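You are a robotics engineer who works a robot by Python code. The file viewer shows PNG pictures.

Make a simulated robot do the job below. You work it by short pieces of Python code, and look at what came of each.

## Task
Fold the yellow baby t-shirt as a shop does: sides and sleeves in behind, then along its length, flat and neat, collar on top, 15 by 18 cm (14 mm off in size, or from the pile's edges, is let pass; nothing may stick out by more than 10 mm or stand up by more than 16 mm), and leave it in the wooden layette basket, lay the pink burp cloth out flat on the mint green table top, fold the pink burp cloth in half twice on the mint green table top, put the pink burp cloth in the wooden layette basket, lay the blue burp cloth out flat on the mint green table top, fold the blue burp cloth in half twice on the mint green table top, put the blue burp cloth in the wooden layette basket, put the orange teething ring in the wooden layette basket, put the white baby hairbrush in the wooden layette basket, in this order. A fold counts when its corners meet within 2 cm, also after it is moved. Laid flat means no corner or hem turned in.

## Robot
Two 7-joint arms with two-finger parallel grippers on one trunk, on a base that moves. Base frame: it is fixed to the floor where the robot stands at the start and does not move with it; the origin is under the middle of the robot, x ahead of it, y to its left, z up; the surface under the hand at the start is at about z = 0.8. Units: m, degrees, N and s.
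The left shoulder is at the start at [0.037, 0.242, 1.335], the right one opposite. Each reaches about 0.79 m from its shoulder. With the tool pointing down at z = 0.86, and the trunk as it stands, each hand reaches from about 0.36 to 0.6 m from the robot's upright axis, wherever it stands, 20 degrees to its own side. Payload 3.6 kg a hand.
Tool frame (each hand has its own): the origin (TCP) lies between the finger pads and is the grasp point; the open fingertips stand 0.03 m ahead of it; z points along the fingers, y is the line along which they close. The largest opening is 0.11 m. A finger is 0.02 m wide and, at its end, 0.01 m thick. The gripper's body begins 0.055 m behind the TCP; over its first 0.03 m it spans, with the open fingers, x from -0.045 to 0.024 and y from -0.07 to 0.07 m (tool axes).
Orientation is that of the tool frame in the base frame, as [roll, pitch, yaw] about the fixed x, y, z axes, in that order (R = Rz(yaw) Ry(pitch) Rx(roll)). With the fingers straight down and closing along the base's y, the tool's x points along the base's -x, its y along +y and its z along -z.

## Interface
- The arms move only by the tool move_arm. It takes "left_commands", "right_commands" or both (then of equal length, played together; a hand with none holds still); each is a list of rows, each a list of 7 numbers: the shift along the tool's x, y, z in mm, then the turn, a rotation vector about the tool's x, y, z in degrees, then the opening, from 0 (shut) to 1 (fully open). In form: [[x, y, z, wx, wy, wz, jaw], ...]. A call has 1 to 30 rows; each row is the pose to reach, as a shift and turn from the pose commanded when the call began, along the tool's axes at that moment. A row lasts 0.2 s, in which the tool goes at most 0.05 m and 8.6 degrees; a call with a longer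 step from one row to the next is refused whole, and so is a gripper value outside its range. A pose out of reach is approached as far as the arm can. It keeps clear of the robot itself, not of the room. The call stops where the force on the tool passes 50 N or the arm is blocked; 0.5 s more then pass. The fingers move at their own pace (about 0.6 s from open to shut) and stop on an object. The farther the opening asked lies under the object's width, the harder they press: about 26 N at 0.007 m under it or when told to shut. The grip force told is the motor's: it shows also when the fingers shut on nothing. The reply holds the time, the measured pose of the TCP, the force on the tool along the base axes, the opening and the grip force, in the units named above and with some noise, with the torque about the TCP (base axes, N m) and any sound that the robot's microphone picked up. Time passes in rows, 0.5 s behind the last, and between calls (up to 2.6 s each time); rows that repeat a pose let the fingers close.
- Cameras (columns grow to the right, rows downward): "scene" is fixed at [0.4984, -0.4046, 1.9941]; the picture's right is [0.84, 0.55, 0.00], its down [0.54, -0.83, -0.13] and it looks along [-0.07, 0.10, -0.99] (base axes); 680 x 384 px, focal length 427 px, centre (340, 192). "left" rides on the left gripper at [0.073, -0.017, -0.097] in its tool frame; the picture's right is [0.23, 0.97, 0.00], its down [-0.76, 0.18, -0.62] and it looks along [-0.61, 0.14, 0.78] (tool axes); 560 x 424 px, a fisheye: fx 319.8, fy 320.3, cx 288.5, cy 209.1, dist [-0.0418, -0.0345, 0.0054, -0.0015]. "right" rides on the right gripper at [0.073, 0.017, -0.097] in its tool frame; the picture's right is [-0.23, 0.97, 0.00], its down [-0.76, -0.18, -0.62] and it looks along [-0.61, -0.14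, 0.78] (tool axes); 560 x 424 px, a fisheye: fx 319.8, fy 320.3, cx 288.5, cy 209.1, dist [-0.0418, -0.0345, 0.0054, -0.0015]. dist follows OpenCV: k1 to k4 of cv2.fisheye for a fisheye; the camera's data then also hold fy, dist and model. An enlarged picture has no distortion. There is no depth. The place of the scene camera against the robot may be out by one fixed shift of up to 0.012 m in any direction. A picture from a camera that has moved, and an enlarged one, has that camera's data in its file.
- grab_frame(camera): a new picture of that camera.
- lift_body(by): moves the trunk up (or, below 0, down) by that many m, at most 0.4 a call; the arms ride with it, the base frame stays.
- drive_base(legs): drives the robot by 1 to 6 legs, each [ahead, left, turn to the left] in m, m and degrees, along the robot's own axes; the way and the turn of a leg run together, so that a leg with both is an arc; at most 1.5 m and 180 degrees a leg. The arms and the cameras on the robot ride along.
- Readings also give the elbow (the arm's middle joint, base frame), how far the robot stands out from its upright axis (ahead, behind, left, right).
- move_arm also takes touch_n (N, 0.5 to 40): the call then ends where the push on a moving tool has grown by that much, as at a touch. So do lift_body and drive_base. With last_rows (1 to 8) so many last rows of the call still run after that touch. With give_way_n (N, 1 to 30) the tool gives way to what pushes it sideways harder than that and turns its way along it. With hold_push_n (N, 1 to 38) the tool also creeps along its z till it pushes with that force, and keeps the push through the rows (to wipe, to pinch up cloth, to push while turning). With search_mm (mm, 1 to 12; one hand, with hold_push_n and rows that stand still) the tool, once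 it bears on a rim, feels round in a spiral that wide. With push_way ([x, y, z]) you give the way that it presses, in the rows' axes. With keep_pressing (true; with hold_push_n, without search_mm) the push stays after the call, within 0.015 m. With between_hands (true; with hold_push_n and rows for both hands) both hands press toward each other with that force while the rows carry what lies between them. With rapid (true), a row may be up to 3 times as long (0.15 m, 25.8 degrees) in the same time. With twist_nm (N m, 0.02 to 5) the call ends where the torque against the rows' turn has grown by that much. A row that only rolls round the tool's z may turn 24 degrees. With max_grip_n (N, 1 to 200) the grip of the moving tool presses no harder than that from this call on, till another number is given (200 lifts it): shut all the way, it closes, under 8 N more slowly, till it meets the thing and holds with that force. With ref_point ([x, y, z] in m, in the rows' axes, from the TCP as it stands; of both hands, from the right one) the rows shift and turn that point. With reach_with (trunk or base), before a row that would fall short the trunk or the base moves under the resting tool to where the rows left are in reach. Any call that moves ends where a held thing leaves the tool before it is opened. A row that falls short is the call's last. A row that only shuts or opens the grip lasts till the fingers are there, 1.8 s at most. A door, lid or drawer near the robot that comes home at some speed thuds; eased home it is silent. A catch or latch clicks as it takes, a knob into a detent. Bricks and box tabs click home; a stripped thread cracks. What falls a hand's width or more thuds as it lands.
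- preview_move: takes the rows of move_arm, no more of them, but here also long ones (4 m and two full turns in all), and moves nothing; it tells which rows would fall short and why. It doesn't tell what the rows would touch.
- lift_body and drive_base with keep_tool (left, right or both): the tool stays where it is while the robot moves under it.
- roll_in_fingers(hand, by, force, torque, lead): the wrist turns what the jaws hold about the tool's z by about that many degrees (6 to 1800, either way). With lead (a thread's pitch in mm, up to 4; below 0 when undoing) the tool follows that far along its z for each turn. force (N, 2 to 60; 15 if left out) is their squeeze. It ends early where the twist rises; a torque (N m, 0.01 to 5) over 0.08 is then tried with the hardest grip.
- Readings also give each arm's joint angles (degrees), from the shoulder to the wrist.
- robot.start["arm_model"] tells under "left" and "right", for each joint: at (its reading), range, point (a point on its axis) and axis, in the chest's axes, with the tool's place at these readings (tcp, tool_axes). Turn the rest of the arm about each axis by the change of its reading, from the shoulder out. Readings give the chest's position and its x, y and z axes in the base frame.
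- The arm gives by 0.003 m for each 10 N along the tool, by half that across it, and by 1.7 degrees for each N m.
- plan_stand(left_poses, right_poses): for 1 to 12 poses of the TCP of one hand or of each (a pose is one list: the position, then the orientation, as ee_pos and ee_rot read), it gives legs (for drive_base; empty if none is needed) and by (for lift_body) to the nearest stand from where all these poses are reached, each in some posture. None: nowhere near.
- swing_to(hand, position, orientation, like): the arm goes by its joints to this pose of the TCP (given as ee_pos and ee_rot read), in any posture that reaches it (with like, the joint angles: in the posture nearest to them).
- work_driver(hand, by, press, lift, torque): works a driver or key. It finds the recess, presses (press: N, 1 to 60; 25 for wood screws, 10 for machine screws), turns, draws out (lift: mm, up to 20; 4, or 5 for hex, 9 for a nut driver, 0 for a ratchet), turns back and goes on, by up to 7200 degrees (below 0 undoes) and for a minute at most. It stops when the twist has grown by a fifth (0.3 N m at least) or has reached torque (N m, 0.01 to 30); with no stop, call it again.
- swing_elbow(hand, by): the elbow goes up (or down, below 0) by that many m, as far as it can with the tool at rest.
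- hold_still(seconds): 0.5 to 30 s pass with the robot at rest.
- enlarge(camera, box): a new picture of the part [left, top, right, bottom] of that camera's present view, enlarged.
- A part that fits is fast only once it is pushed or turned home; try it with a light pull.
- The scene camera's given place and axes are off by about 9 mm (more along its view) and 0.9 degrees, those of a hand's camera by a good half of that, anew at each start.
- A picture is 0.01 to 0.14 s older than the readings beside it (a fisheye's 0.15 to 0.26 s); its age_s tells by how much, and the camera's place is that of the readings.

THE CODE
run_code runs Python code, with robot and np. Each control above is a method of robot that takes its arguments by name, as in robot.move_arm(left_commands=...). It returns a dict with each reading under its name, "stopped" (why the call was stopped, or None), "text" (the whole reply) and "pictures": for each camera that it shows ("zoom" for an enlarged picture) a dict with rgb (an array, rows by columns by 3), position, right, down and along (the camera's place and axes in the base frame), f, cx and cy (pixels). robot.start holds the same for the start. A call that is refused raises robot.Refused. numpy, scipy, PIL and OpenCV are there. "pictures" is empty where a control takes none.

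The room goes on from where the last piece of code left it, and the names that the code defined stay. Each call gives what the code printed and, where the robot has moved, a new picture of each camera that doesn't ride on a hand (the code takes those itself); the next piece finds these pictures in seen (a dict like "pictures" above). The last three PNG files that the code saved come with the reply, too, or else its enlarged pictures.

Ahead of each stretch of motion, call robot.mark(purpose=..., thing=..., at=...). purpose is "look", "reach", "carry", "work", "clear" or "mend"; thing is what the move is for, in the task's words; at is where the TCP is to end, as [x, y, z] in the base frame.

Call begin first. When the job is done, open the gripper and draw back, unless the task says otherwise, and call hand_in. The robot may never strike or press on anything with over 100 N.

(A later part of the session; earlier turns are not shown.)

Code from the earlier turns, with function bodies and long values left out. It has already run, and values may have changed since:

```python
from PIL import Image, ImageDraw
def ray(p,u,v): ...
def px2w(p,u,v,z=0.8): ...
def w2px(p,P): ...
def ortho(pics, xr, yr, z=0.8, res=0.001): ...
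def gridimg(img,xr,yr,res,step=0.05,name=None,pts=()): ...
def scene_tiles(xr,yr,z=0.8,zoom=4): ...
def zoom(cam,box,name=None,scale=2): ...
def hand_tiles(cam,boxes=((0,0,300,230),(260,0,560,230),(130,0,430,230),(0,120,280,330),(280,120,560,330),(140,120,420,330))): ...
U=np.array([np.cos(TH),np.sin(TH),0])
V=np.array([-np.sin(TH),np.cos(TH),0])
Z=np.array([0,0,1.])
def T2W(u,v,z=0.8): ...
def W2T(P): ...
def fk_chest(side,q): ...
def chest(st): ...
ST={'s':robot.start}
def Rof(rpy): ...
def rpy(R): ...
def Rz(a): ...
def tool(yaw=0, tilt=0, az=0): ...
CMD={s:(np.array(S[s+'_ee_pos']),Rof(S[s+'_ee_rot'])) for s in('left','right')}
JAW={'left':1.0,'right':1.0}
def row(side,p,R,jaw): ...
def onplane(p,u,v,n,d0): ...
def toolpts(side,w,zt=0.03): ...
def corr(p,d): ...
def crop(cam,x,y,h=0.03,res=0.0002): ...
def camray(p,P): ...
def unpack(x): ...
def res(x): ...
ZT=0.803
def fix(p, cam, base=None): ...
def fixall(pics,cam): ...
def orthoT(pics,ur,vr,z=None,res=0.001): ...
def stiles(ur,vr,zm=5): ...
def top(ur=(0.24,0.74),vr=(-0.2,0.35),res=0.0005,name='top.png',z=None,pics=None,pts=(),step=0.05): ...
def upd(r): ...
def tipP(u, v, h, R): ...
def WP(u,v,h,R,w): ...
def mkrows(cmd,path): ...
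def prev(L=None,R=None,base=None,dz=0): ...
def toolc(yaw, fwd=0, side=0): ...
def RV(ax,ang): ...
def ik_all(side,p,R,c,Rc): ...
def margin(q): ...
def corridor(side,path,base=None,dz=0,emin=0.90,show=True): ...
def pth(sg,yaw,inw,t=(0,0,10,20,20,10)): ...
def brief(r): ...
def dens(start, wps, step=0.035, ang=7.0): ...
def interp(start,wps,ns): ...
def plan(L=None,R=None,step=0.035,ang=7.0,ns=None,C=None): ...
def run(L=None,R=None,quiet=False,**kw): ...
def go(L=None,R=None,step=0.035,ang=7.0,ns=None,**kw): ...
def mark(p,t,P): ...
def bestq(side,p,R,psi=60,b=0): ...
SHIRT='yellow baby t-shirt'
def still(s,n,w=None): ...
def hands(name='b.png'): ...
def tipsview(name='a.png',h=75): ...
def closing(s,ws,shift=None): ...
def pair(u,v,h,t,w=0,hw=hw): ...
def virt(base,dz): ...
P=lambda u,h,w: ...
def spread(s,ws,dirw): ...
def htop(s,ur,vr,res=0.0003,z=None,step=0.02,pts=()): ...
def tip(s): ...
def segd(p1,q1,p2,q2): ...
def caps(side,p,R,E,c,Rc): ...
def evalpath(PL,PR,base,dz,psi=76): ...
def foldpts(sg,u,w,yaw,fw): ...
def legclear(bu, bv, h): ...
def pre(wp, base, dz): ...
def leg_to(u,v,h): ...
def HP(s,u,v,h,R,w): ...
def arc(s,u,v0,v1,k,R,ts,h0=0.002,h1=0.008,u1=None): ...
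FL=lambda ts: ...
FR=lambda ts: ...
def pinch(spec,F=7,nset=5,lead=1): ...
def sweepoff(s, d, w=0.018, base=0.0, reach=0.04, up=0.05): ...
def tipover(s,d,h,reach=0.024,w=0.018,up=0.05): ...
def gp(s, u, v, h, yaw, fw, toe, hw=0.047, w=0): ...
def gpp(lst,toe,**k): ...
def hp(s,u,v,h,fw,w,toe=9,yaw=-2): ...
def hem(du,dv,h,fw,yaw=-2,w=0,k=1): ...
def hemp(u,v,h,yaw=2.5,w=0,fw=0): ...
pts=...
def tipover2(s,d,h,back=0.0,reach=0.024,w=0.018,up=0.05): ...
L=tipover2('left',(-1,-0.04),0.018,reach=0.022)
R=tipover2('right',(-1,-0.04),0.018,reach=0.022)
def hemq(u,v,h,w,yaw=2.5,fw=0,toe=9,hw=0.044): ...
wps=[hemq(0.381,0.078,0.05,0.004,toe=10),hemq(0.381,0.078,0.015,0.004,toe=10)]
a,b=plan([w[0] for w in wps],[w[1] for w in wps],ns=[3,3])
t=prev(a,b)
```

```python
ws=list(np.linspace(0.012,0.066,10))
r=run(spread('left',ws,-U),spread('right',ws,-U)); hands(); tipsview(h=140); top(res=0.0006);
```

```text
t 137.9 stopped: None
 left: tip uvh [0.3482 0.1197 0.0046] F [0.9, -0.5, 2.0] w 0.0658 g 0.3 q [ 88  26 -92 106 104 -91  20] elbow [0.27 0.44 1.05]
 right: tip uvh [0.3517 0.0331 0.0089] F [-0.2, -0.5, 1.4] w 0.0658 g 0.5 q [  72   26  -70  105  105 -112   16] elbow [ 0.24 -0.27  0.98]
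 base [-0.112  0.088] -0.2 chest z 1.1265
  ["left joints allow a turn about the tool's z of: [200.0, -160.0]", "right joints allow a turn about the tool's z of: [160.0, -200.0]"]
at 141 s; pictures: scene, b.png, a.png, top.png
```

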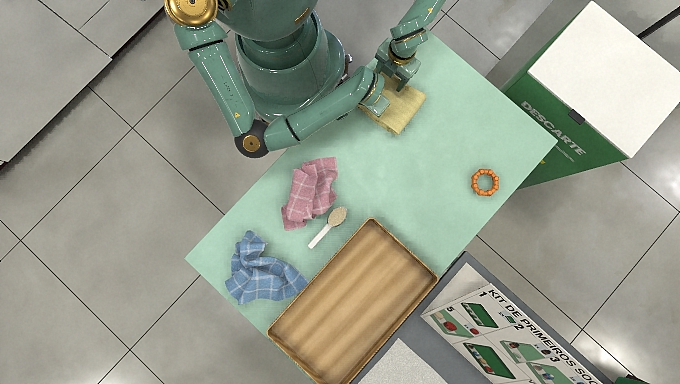

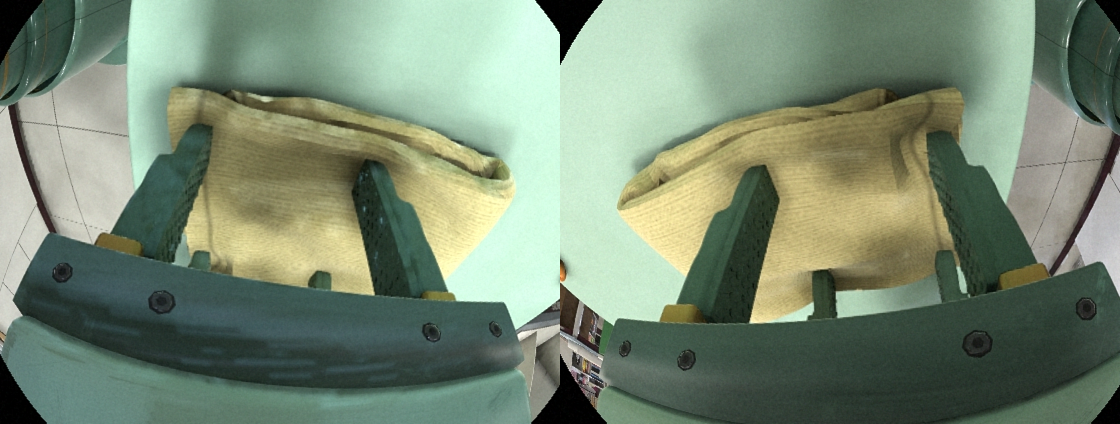

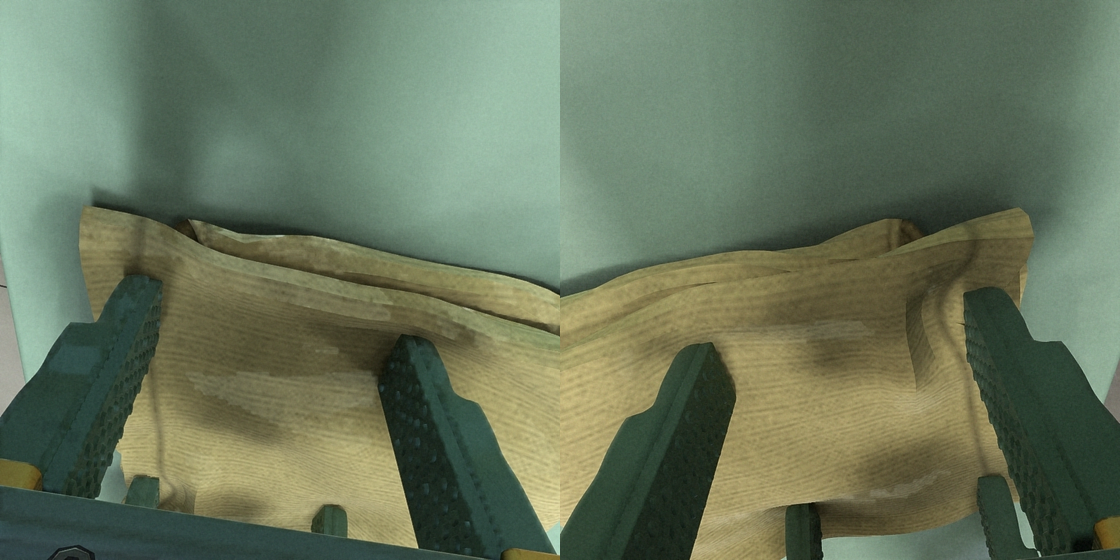

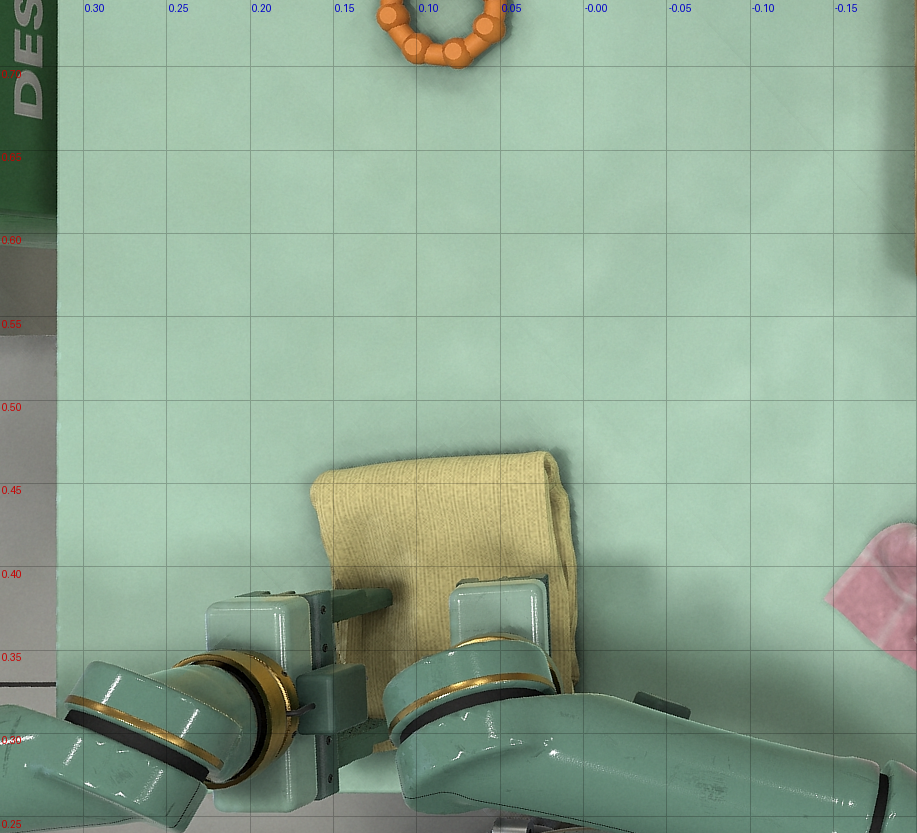

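```python
Image.fromarray(np.hstack([htop('left',(0.25,0.49),(0.06,0.18),res=0.00025,z=ZT+0.001,step=0.01),htop('right',(0.25,0.49),(-0.02,0.10),res=0.00025,z=ZT+0.002,step=0.01)])).save('a.png')
```

```text
at 144 s; pictures: a.png
```

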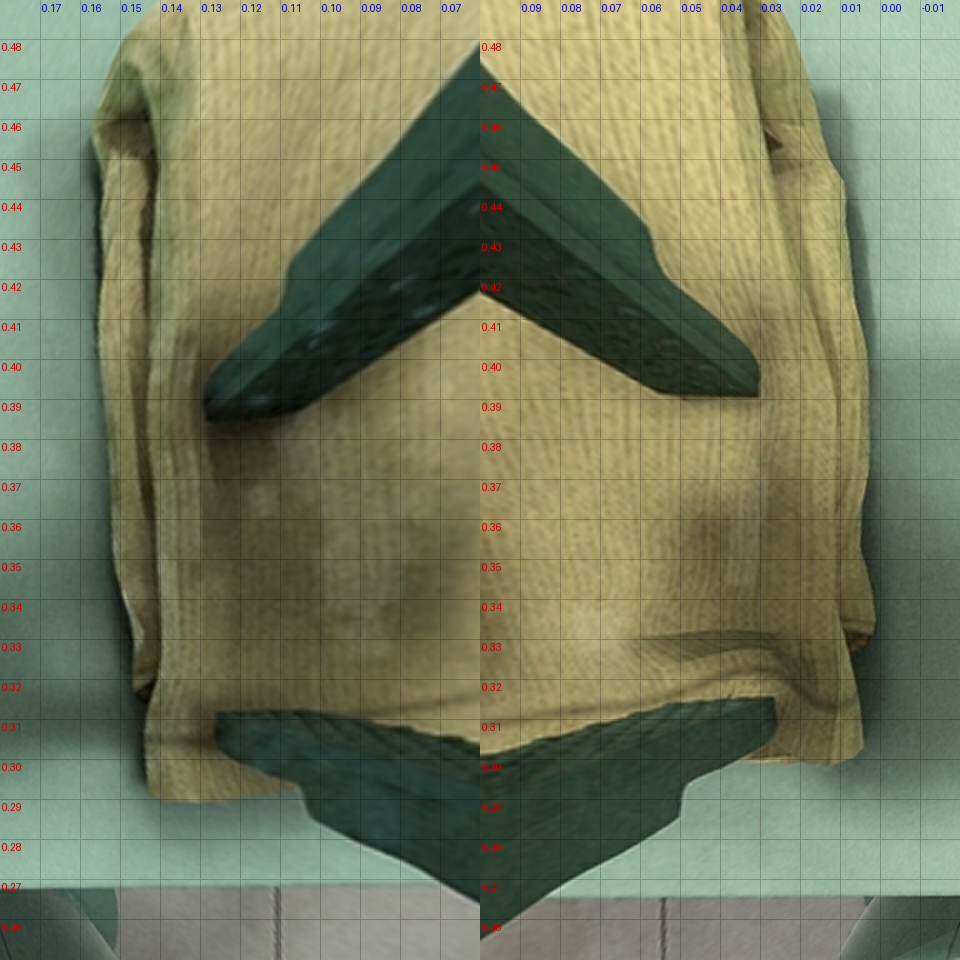

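```python
wps=[hemq(0.350,0.0765,0.035,0.066,toe=10),hemq(0.41,0.080,0.05,0.02,toe=10),hemq(0.449,0.083,0.038,0.004,toe=10,yaw=4),hemq(0.451,0.083,0.026,0.004,toe=10,yaw=4),hemq(0.459,0.083,0.013,0.004,toe=10,yaw=4)]
a,b=plan([w[0] for w in wps],[w[1] for w in wps],ns=[2,2,2,1,4]); t=prev(a,b); print(t)
if t.startswith('every'):
    mark('work',SHIRT,a[-1][0]); r=run(a,b,quiet=True)
    r=run(still('left',6),still('right',6),hold_push_n=6); hands(); top(res=0.0006)
    Image.fromarray(np.hstack([htop('left',(0.25,0.51),(0.02,0.18),res=0.0003,z=ZT+0.001,step=0.01),htop('right',(0.25,0.51),(-0.02,0.14),res=0.0003,z=ZT+0.002,step=0.01)])).save('a.png')
```

```text
every row is in reach
t 150.9 stopped: None
 left: tip uvh [0.4558 0.1257 0.0042] F [-0.2, -0.1, 5.3] w 0.0032 g 0.0 q [ 88  18 -87  76 110 -92  -1] elbow [0.28 0.39 1.05]
 right: tip uvh [0.4616 0.0403 0.0064] F [-0.4, -1.0, 4.6] w 0.0038 g 0.1 q [  76   13  -65   72  103 -111   -6] elbow [ 0.26 -0.21  1.  ]
 base [-0.112  0.088] -0.2 chest z 1.1265
  ["left joints allow a turn about the tool's z of: [170.0, -200.0]", "right joints allow a turn about the tool's z of: [180.0, -160.0]"]
at 155 s; pictures: scene, b.png, top.png, a.png
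```

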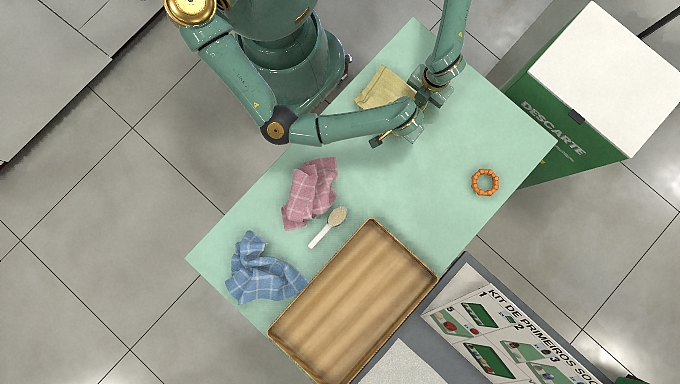

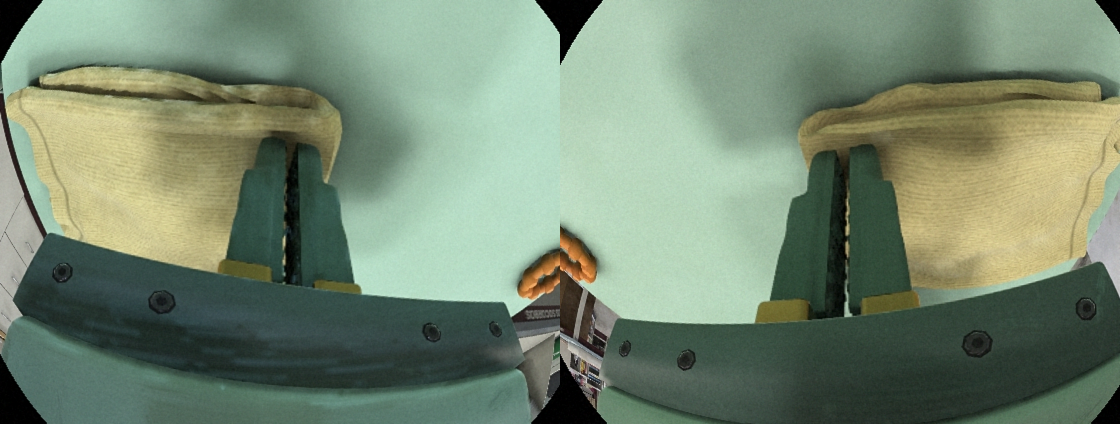

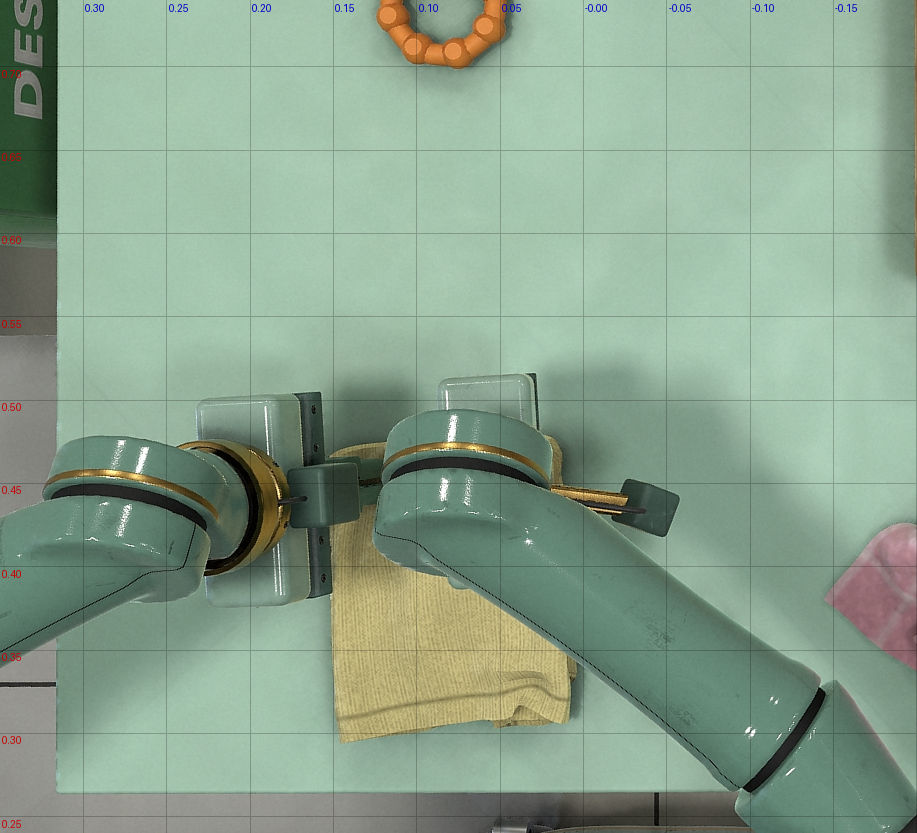

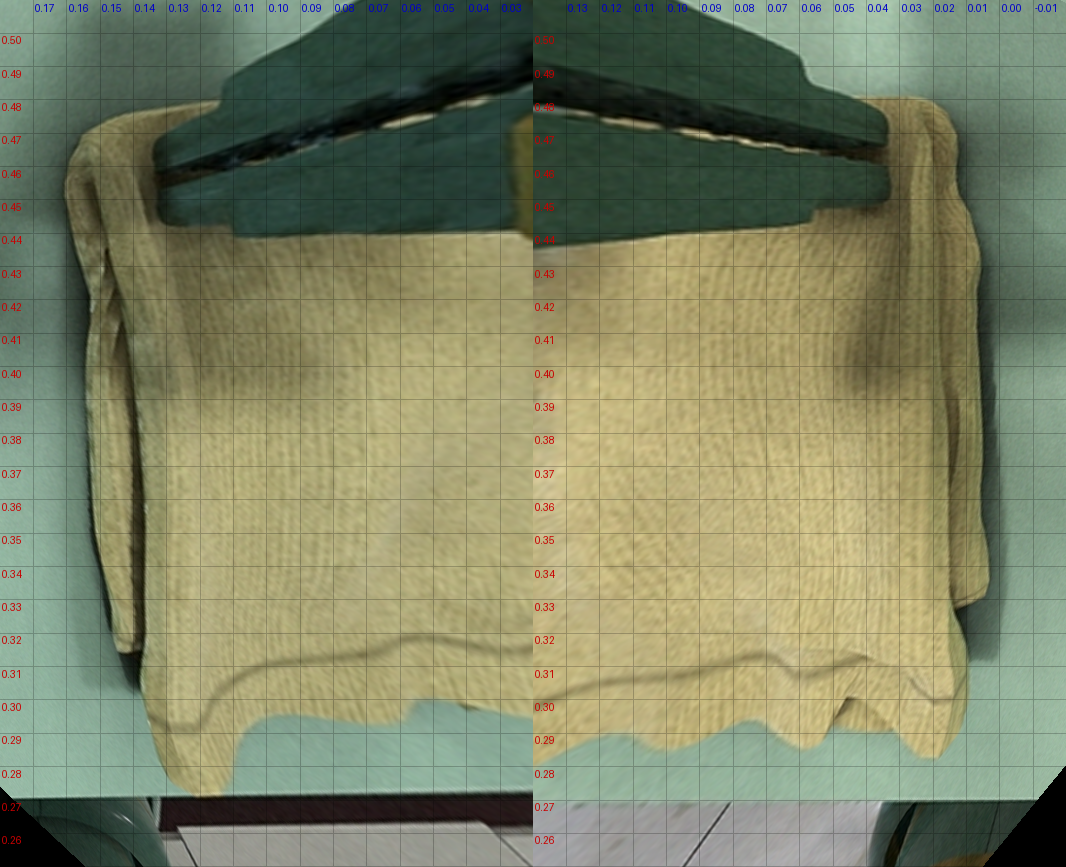

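```python
wps=[hemq(0.456,0.083,0.04,0.004,toe=10,yaw=4),hemq(0.38,0.078,0.045,0.004,toe=10,yaw=4),hemq(0.351,0.076,0.03,0.004,toe=10,yaw=4),hemq(0.351,0.076,0.012,0.004,toe=10,yaw=4)]
a,b=plan([w[0] for w in wps],[w[1] for w in wps],ns=[2,2,2,2]); t=prev(a,b); print(t)
if t.startswith('every'):
    mark('reach',SHIRT,a[-1][0]); r=run(a,b,quiet=True)
    r=run(still('left',7),still('right',7),hold_push_n=3.5)
    Image.fromarray(np.hstack([htop('left',(0.25,0.51),(0.02,0.18),res=0.0003,z=ZT+0.001,step=0.01),htop('right',(0.25,0.51),(-0.02,0.14),res=0.0003,z=ZT+0.002,step=0.01)])).save('a.png')
    top(res=0.0006)
```

```text
every row is in reach
t 161.0 stopped: None
 left: tip uvh [0.3481 0.1194 0.0041] F [0.5, 0.4, 3.0] w 0.0032 g 0.0 q [ 88  26 -91 105 104 -90  21] elbow [0.27 0.44 1.05]
 right: tip uvh [0.3544 0.0313 0.0056] F [-0.4, -0.4, 2.6] w 0.004 g 0.1 q [  72   25  -71  104  105 -112   14] elbow [ 0.24 -0.27  0.99]
 base [-0.112  0.088] -0.2 chest z 1.1266
  ["left joints allow a turn about the tool's z of: [200.0, -180.0]", "right joints allow a turn about the tool's z of: [160.0, -190.0]"]
at 161 s; pictures: scene, a.png, top.png
```

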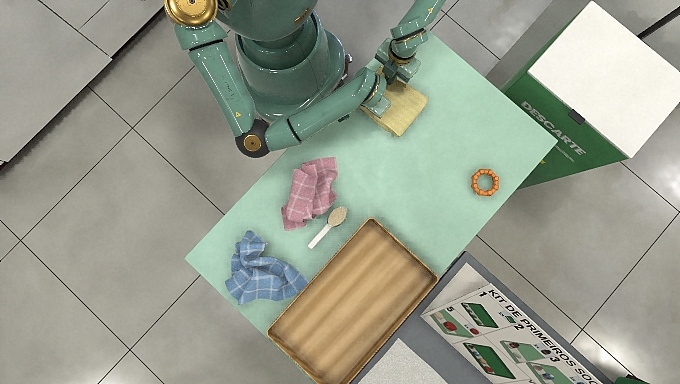

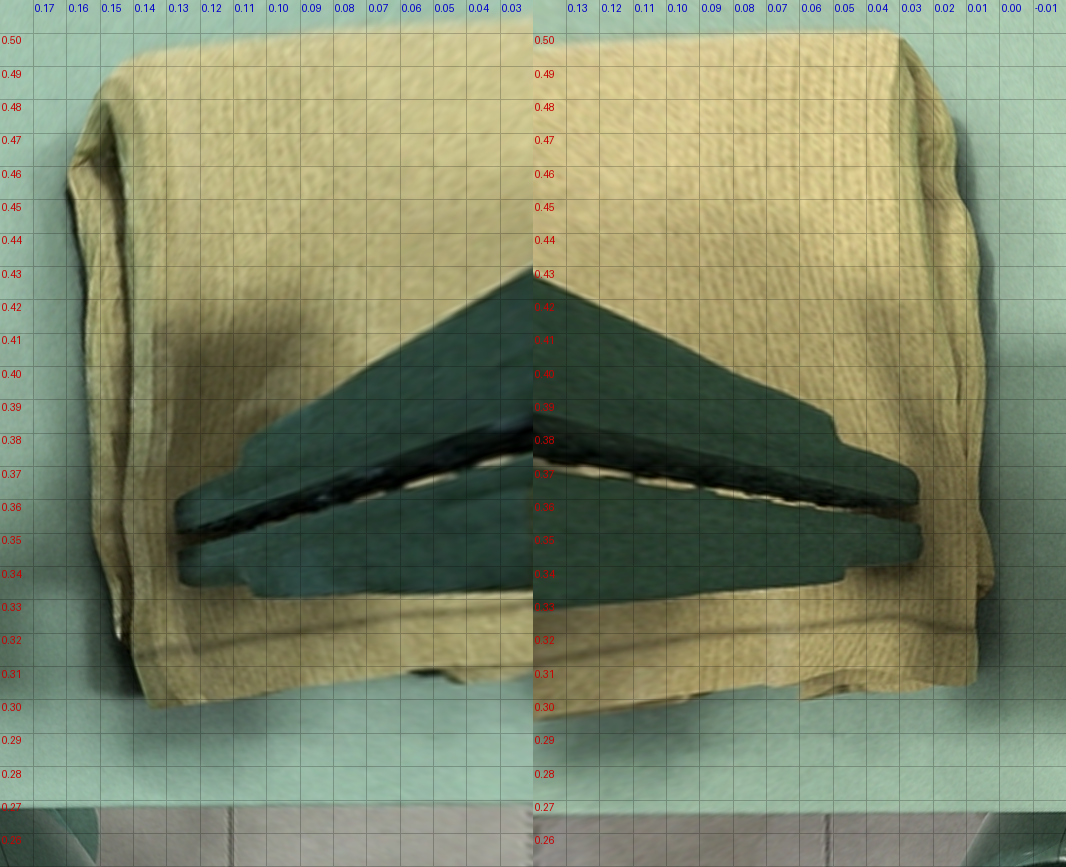

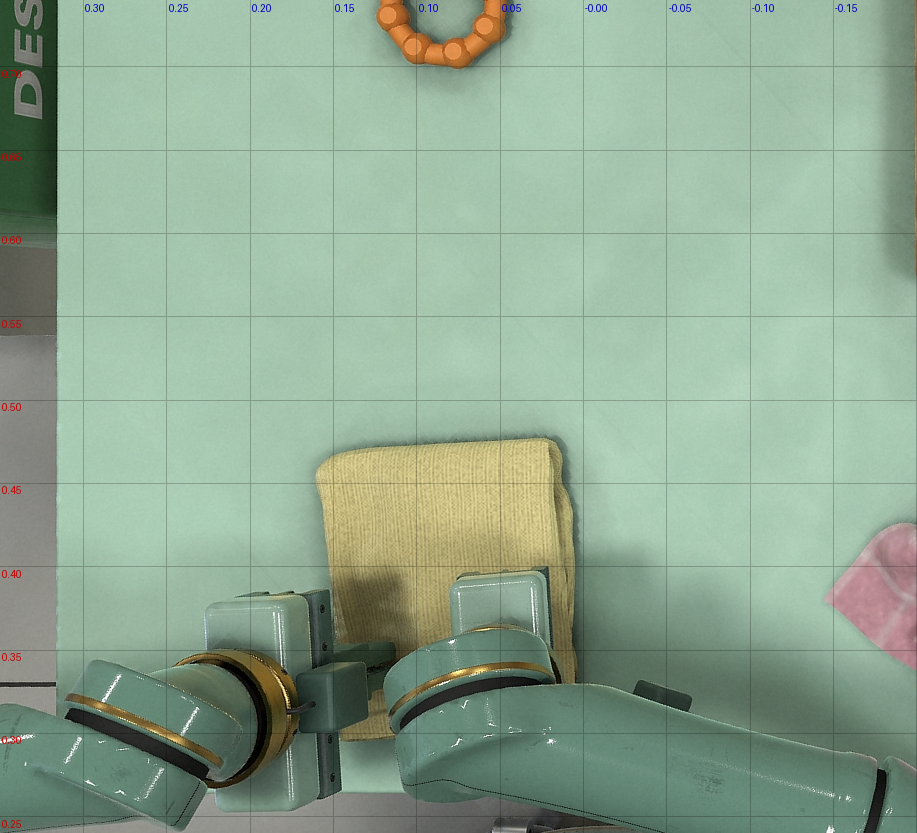

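```python
def rigid(s,du,dv,dyaw,cen,dh=0,w=None):
    p,R=CMD[s]; c=T2W(cen[0],cen[1],0); Q=Rz(dyaw)
    return (Q@(p-c)+c+du*U+dv*V+dh*Z,Q@R,JAW[s] if w is None else w/0.11)
cen=(0.351,0.0755)
L=[rigid('left',-0.067,0,-3.5,cen),rigid('left',-0.067,0,-3.5,cen),rigid('left',-0.067,0,-3.5,cen,0.04)]
R=[rigid('right',-0.067,0,-3.5,cen),rigid('right',-0.067,0,-3.5,cen),rigid('right',-0.067,0,-3.5,cen,0.04)]
a,b=plan(L,R,ns=[8,1,3]); t=prev(a,b); print(t)
if t.startswith('every'):
    mark('work',SHIRT,a[-1][0]); r=run(a,b); hands(); top(ur=(0.15,0.55),vr=(-0.1,0.25),res=0.0005); tipsview(h=130)
```

```text
every row is in reach
t 163.9 stopped: None
 left: tip uvh [0.284  0.1196 0.043 ] F [0.4, -0.3, -0.3] w 0.0034 g 0.2 q [ 94  28 -93 120 108 -93  31] elbow [0.27 0.45 1.08]
 right: tip uvh [0.2848 0.0306 0.0455] F [-0.7, -0.4, 0.8] w 0.004 g 0.0 q [  77   29  -75  121  111 -114   34] elbow [ 0.24 -0.29  1.01]
 base [-0.112  0.088] -0.2 chest z 1.1268
  ["left joints allow a turn about the tool's z of: [210.0, -150.0]", "right joints allow a turn about the tool's z of: [150.0, -230.0]"]
at 164 s; pictures: scene, b.png, top.png, a.png
```

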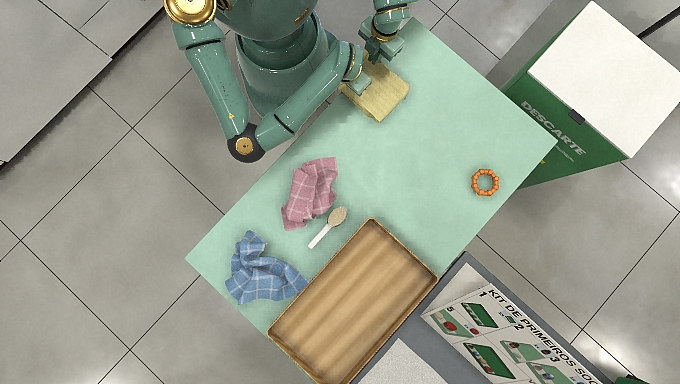

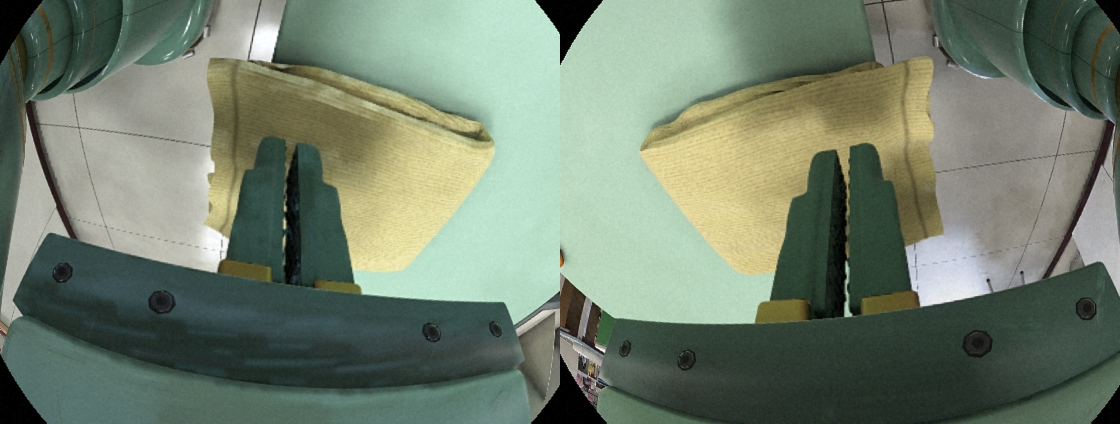

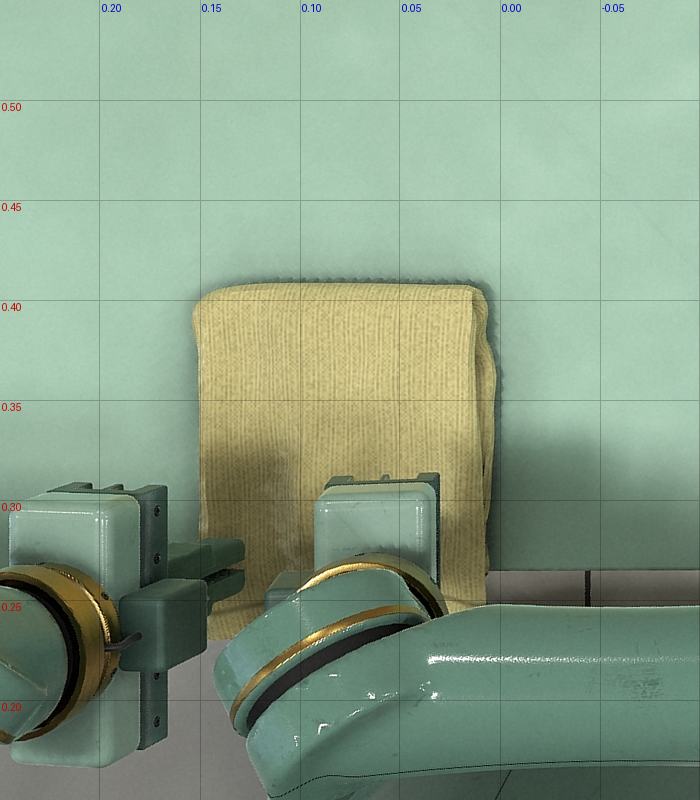

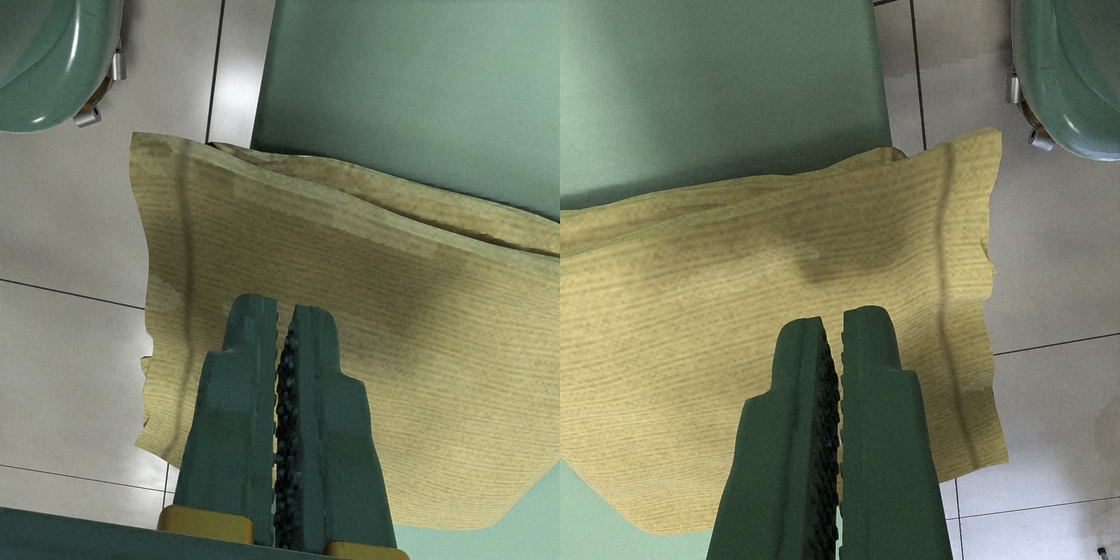

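```python
B4=(-0.24,0.080,0)
def clp(u,h,fw,w,v=0.076,toe=12,hw=0.046,yaw=0): return gp('left',u,v,h,yaw,fw,toe,hw=hw,w=w),gp('right',u,v,h,yaw,fw,toe,hw=hw,w=w)
wps=[clp(0.195,0.004,90,0.06),clp(0.261,0.002,90,0.05)]
C,_,_=virt(B4,0)
a,b=plan([w[0] for w in wps],[w[1] for w in wps],ang=7.6,C=C); print(len(a),prev(a,b,B4))
corridor('left',[a[i] for i in(0,4,8,11,-1)],B4,emin=0.5); print(evalpath(a,b,B4,0,psi=60))
```

```text
14 every row is in reach
 b- psi   44.. 156 best   56 m 19 q=[  58   21  -60  125  106 -139   45] | b+ psi   44.. 156 best   84 m 17 q=[  83   28  -85  125 -147  105  152] |
 b- psi  -16.. 152 best  -12 m  9 q=[   1  -14  -32  135   15 -113  -42] | b+ psi  -16..  80 best  -12 m  9 q=[  1 -14 -32 135 121 113  65] |
 b- psi  -32.. 128 best  -20 m 15 q=[-18  -8 -30 129 -19 -44 -65] | b+ psi  -32.. 112 best  -20 m 15 q=[-18  -8 -30 129 138  44  93] |
 b- psi  -36.. 116 best    0 m 30 q=[-11   9 -38 114 -88 -30   6] | b+ psi  -36.. 116 best   96 m 18 q=[  65   21 -126  114   81  131  154] |
 b- psi  -28.. 124 best   24 m 37 q=[  9  16 -48 107 -67 -44   8] | b+ psi  -28.. 104 best  -20 m 11 q=[ -10  -12  -18  107   51    2 -160] |
(7, np.float64(0.027), 107, np.float64(0.008))
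at 164 s; pictures: scene
```

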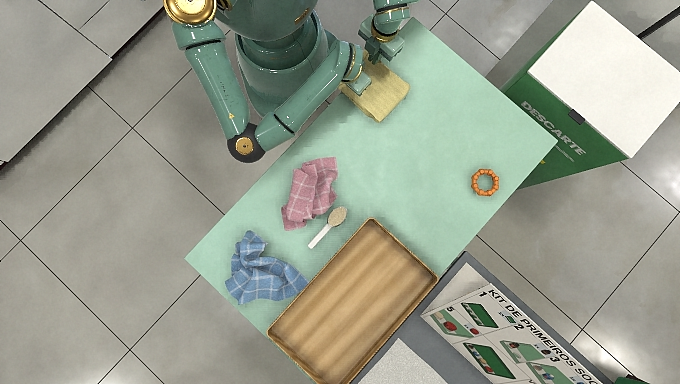

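```python
sbf=fix(robot.grab_frame(camera='scene')['pictures']['scene'],'scene')
print([np.round(W2T(px2w(sbf,*q,0.0)),2) for q in((114,62),(60,112),(2,165))],ST['s']['stands out'])
B4=(-0.28,0.080,0); C,_,_=virt(B4,0)
wps=[clp(0.195,0.004,90,0.06),clp(0.261,0.002,90,0.05),clp(0.265,0.03,85,0),clp(0.29,0.10,55,0),clp(0.31,0.17,30,0),clp(0.31,0.235,20,0)]
a,b=plan([w[0] for w in wps],[w[1] for w in wps],ang=12,step=0.06,C=C); print(len(a),prev(a,b,B4)); print(evalpath(a,b,B4,0,psi=60))
```

```text
[array([-0.85, -0.41,  0.  ]), array([-0.86, -0.76,  0.  ]), array([-0.87, -1.13,  0.  ])] [0.46, 0.32, 0.42, 0.44]
19 every row is in reach
(10, np.float64(0.028), 91, np.float64(0.035))
at 164 s; pictures: scene
```

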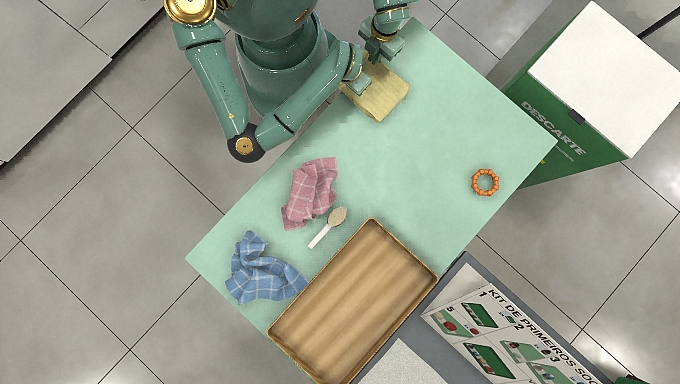

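```python
mark('reach',SHIRT,clp(0.261,0.002,90,0.05)[0][0])
r=upd(robot.drive_base(legs=[leg_to(*B4)])); brief(r)
if not r['stopped']:
    w=clp(0.195,0.004,90,0.06)
    a,b=plan([w[0]],[w[1]],ang=7.6); t=prev(a,b); print(t)
    if t.startswith('every'):
        r=run(a,b); hands(); tipsview(h=110); top(ur=(0.15,0.55),vr=(-0.1,0.25),res=0.0005)
```

```text
t 165.6 stopped: None
 left: tip uvh [0.1125 0.1131 0.0437] F [0.2, -0.2, -0.3] w 0.0034 g 0.1 q [ 94  28 -93 120 108 -93  31] elbow [0.1  0.44 1.08]
 right: tip uvh [0.113  0.0251 0.0454] F [-0.6, -0.2, 0.5] w 0.004 g 0.1 q [  77   29  -75  121  111 -114   34] elbow [ 0.07 -0.29  1.01]
 base [-0.282  0.084] 0.0 chest z 1.1266
every row is in reach
t 168.5 stopped: None
 left: tip uvh [ 0.1951  0.1216 -0.0009] F [0.6, -0.1, -1.2] w 0.0602 g 0.1 q [  70   20 -126  110   -2 -124   70] elbow [0.06 0.4  0.95]
 right: tip uvh [ 0.1953  0.0301 -0.0001] F [-2.9, -0.5, 2.1] w 0.06 g 0.0 q [  57   28 -110  110  -22 -105   50] elbow [ 0.01 -0.28  0.91]
 base [-0.283  0.084] 0.0 chest z 1.1266
  ["left joints allow a turn about the tool's z of: [280.0, -170.0]", "right joints allow a turn about the tool's z of: [170.0, -280.0]"]
at 168 s; pictures: scene, b.png, a.png, top.png
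```

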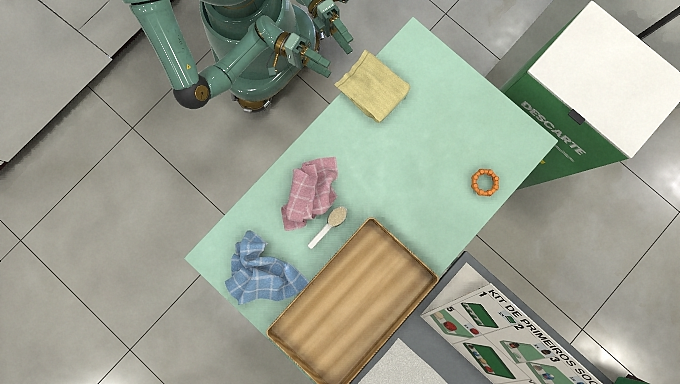

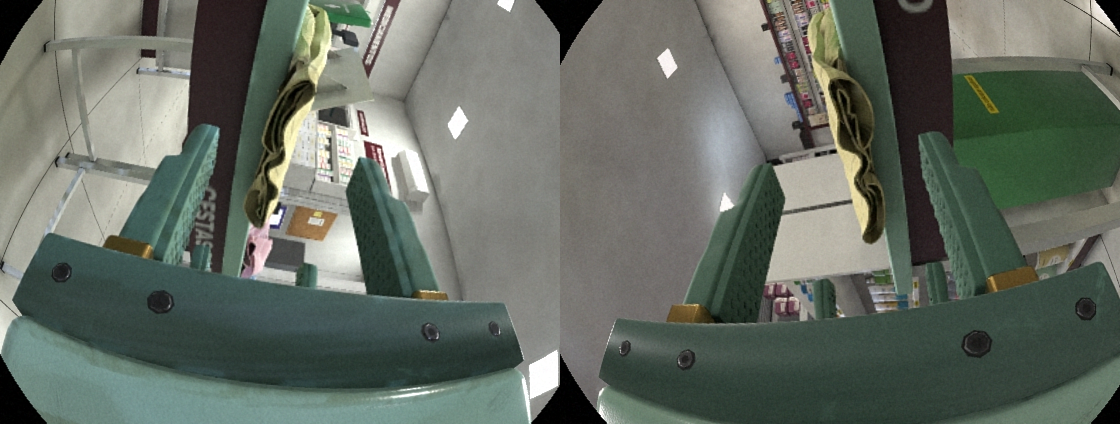

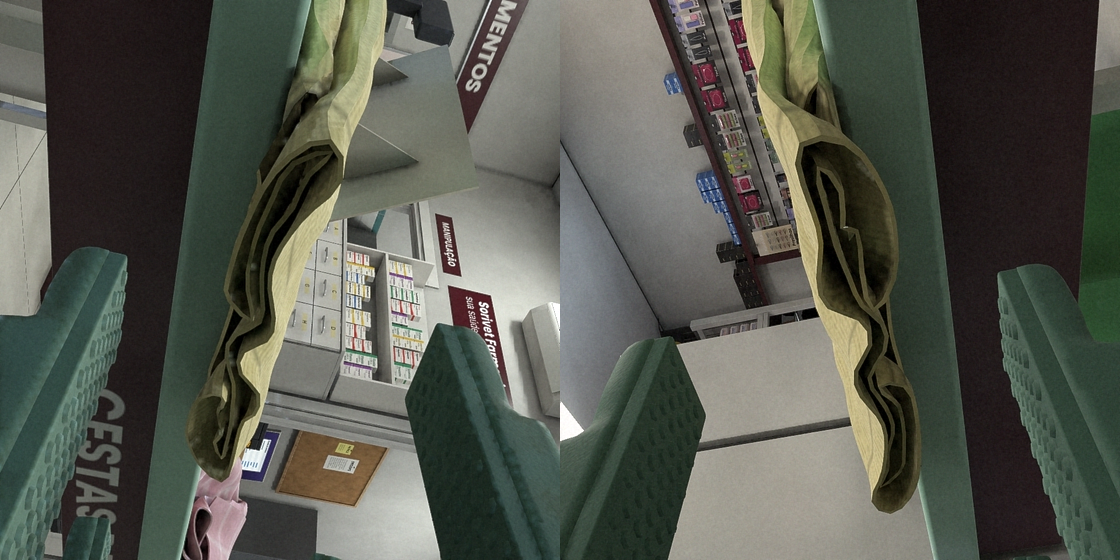

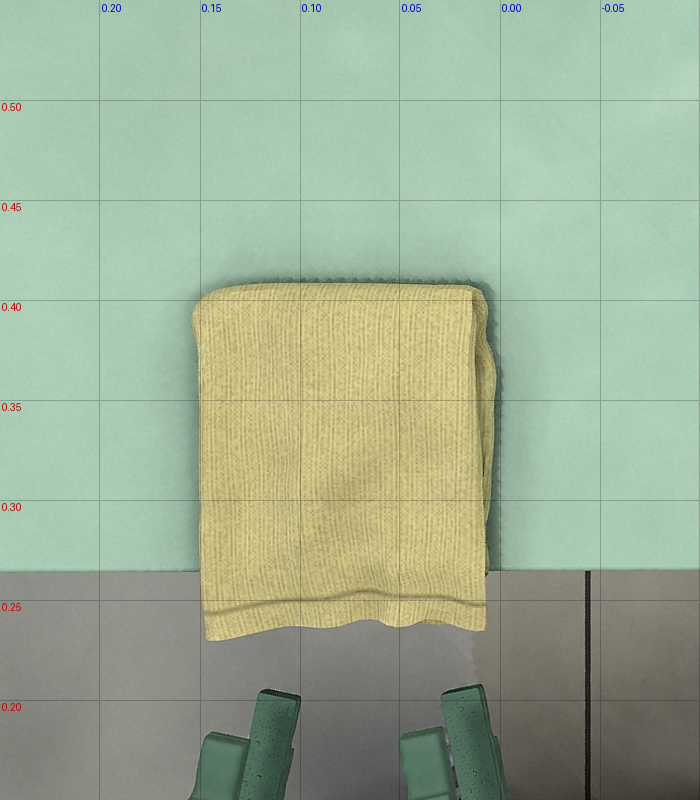

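```python
w1=clp(0.225,0.005,90,0.05,v=0.0775,hw=0.044); w2=clp(0.260,0.005,90,0.044,v=0.0775,hw=0.044)
a,b=plan([w1[0]],[w1[1]],ns=[2]); r=run(a,b,quiet=True)
a,b=plan([w2[0]],[w2[1]],ns=[3]); t=prev(a,b); print(t)
if t.startswith('every'):
    r=run(a,b,touch_n=6); tipsview(h=110); top(ur=(0.15,0.55),vr=(-0.1,0.25),res=0.0005)
```

```text
every row is in reach
t 171.3 stopped: None
 left: tip uvh [0.2603 0.1214 0.0007] F [0.7, -0.1, -1.1] w 0.0443 g 0.1 q [  78   18 -127  102   -1 -112   71] elbow [0.08 0.39 0.98]
 right: tip uvh [0.2592 0.0334 0.0008] F [-2.6, 0.0, 1.4] w 0.044 g 0.0 q [  62   25 -108  102  -20  -97   51] elbow [ 0.03 -0.27  0.93]
 base [-0.283  0.084] 0.0 chest z 1.1265
  ["left joints allow a turn about the tool's z of: [270.0, -180.0]", "right joints allow a turn about the tool's z of: [180.0, -270.0]"]
at 171 s; pictures: scene, a.png, top.png
```

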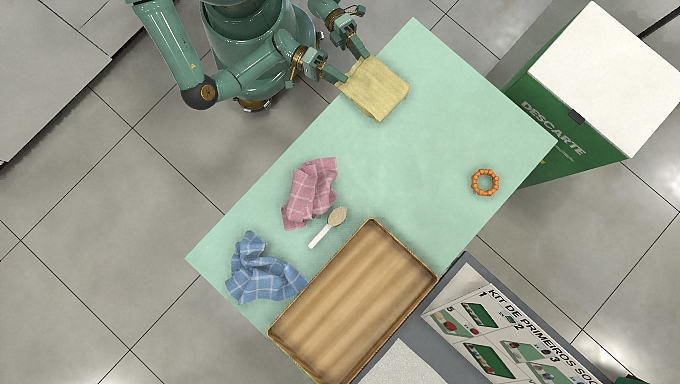

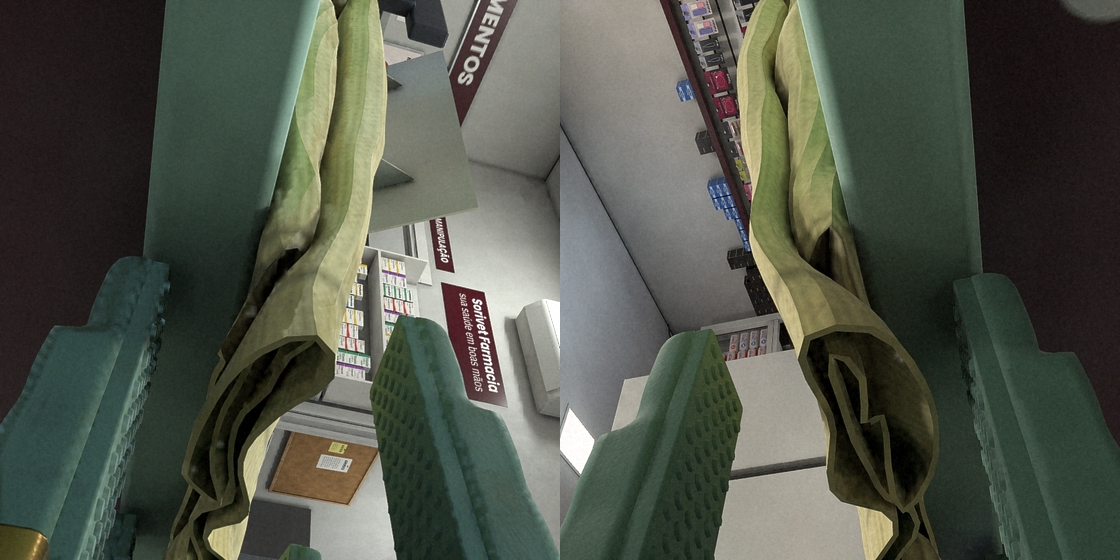

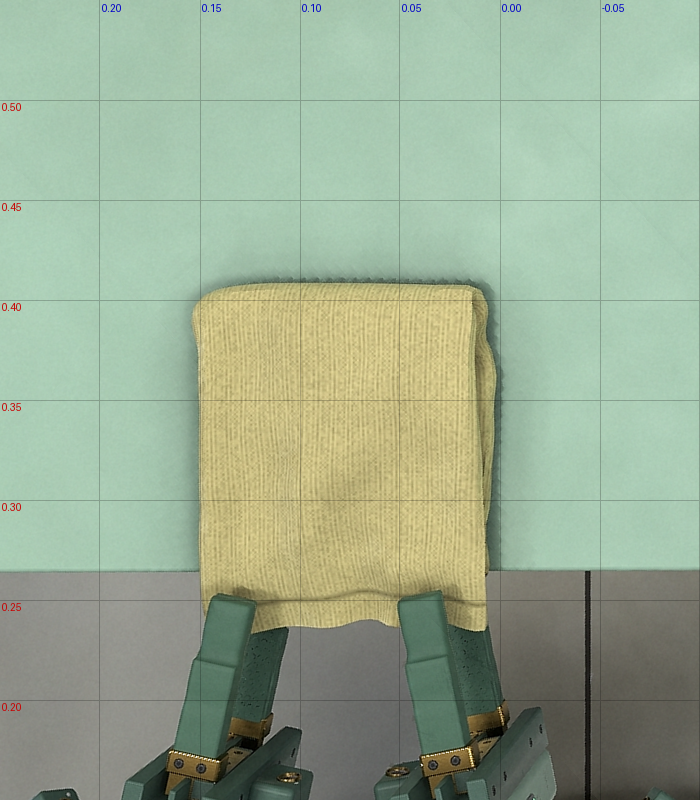

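```python
ws=[0.034,0.024,0.014,0.0,0.0]
r=run(closing('left',ws),closing('right',ws)); tipsview(h=110); top(ur=(0.15,0.55),vr=(-0.1,0.25),res=0.0005);
```

```text
t 182.5 stopped: None
 left: tip uvh [0.2599 0.1217 0.0001] F [0.6, -0.2, -0.8] w 0.0064 g 7.1 q [  77   18 -127  102   -1 -112   70] elbow [0.08 0.4  0.98]
 right: tip uvh [0.2601 0.0328 0.0021] F [-3.3, 0.0, 1.6] w 0.0065 g 6.5 q [  62   25 -108  102  -20  -97   51] elbow [ 0.03 -0.27  0.93]
 base [-0.282  0.084] 0.0 chest z 1.1265
  ["left joints allow a turn about the tool's z of: [270.0, -180.0]", "right joints allow a turn about the tool's z of: [180.0, -270.0]"]
at 183 s; pictures: scene, a.png, top.png
```

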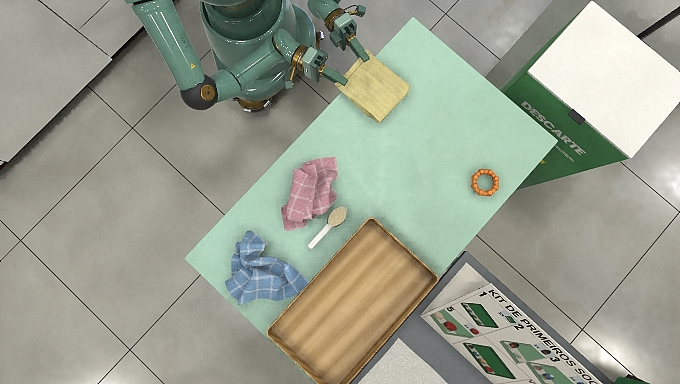

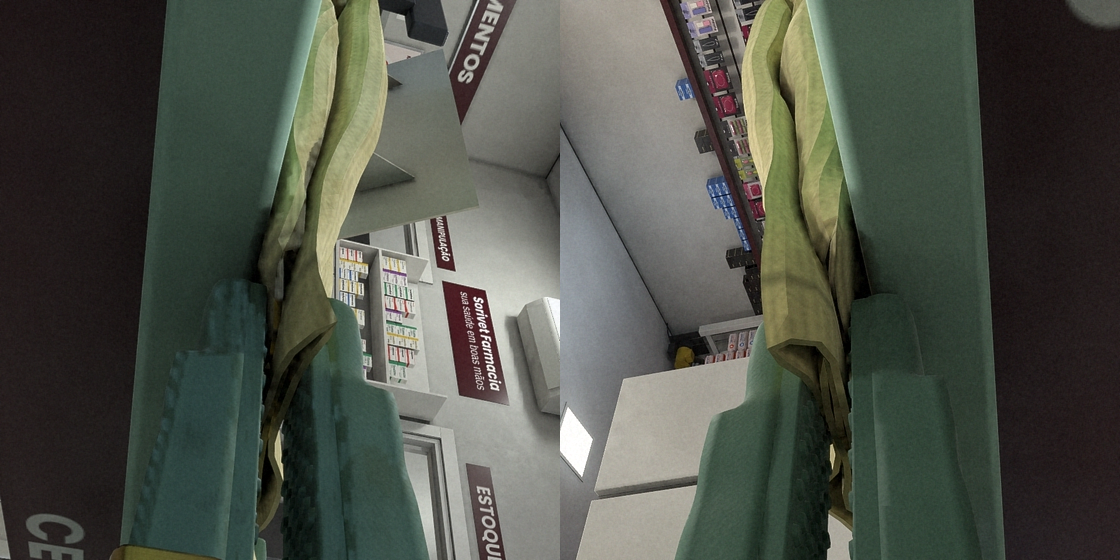

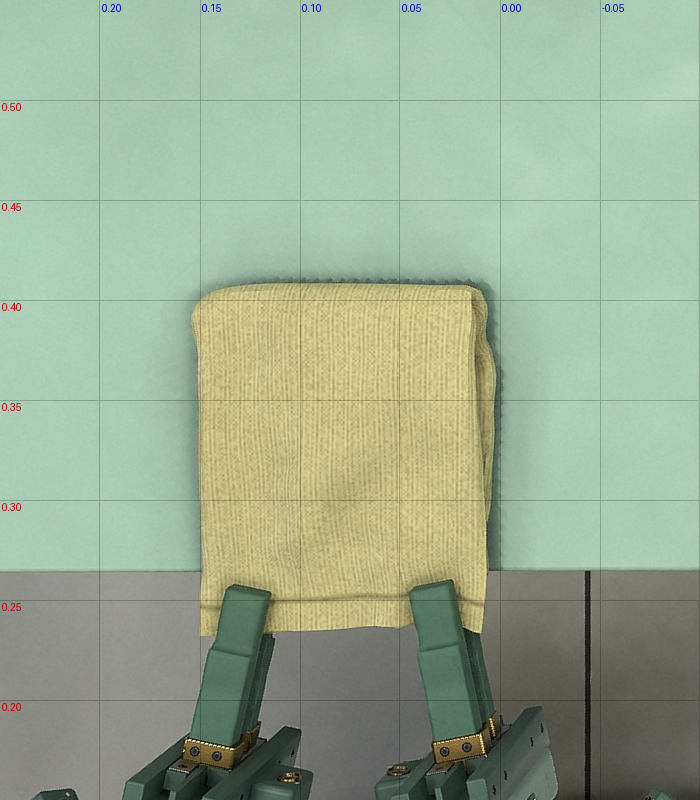

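```python
K=dict(v=0.0773,hw=0.0445)
wps=[clp(0.260,0.016,86,0,**K),clp(0.268,0.06,55,0,**K),clp(0.274,0.125,20,0,**K),clp(0.268,0.175,5,0,**K),clp(0.255,0.225,0,0,**K)]
a,b=plan([w[0] for w in wps],[w[1] for w in wps],ns=[2,5,6,4,4]); t=prev(a,b); print(t)
if t.startswith('every'):
    mark('carry',SHIRT,T2W(0.743,-0.275,0.85)); r=run(a,b); hands(); tipsview(h=130); zoom('scene',[300,0,450,130],'c.png')
```

```text
every row is in reach
t 187.2 stopped: None
 left: tip uvh [0.2549 0.1212 0.2199] F [0.2, -0.6, -0.5] w 0.0062 g 7.2 q [ 127   21 -105   85  146  -91   -3] elbow [0.09 0.4  1.24]
 right: tip uvh [0.2545 0.0329 0.2211] F [-0.4, -0.1, 0.9] w 0.0064 g 5.8 q [ 111   22  -82   85  139 -111   11] elbow [ 0.11 -0.25  1.17]
 base [-0.283  0.084] 0.0 chest z 1.1258
  ["left joints allow a turn about the tool's z of: [220.0, -190.0]", "right joints allow a turn about the tool's z of: [190.0, -220.0]"]
at 188 s; pictures: scene, b.png, a.png, c.png
```

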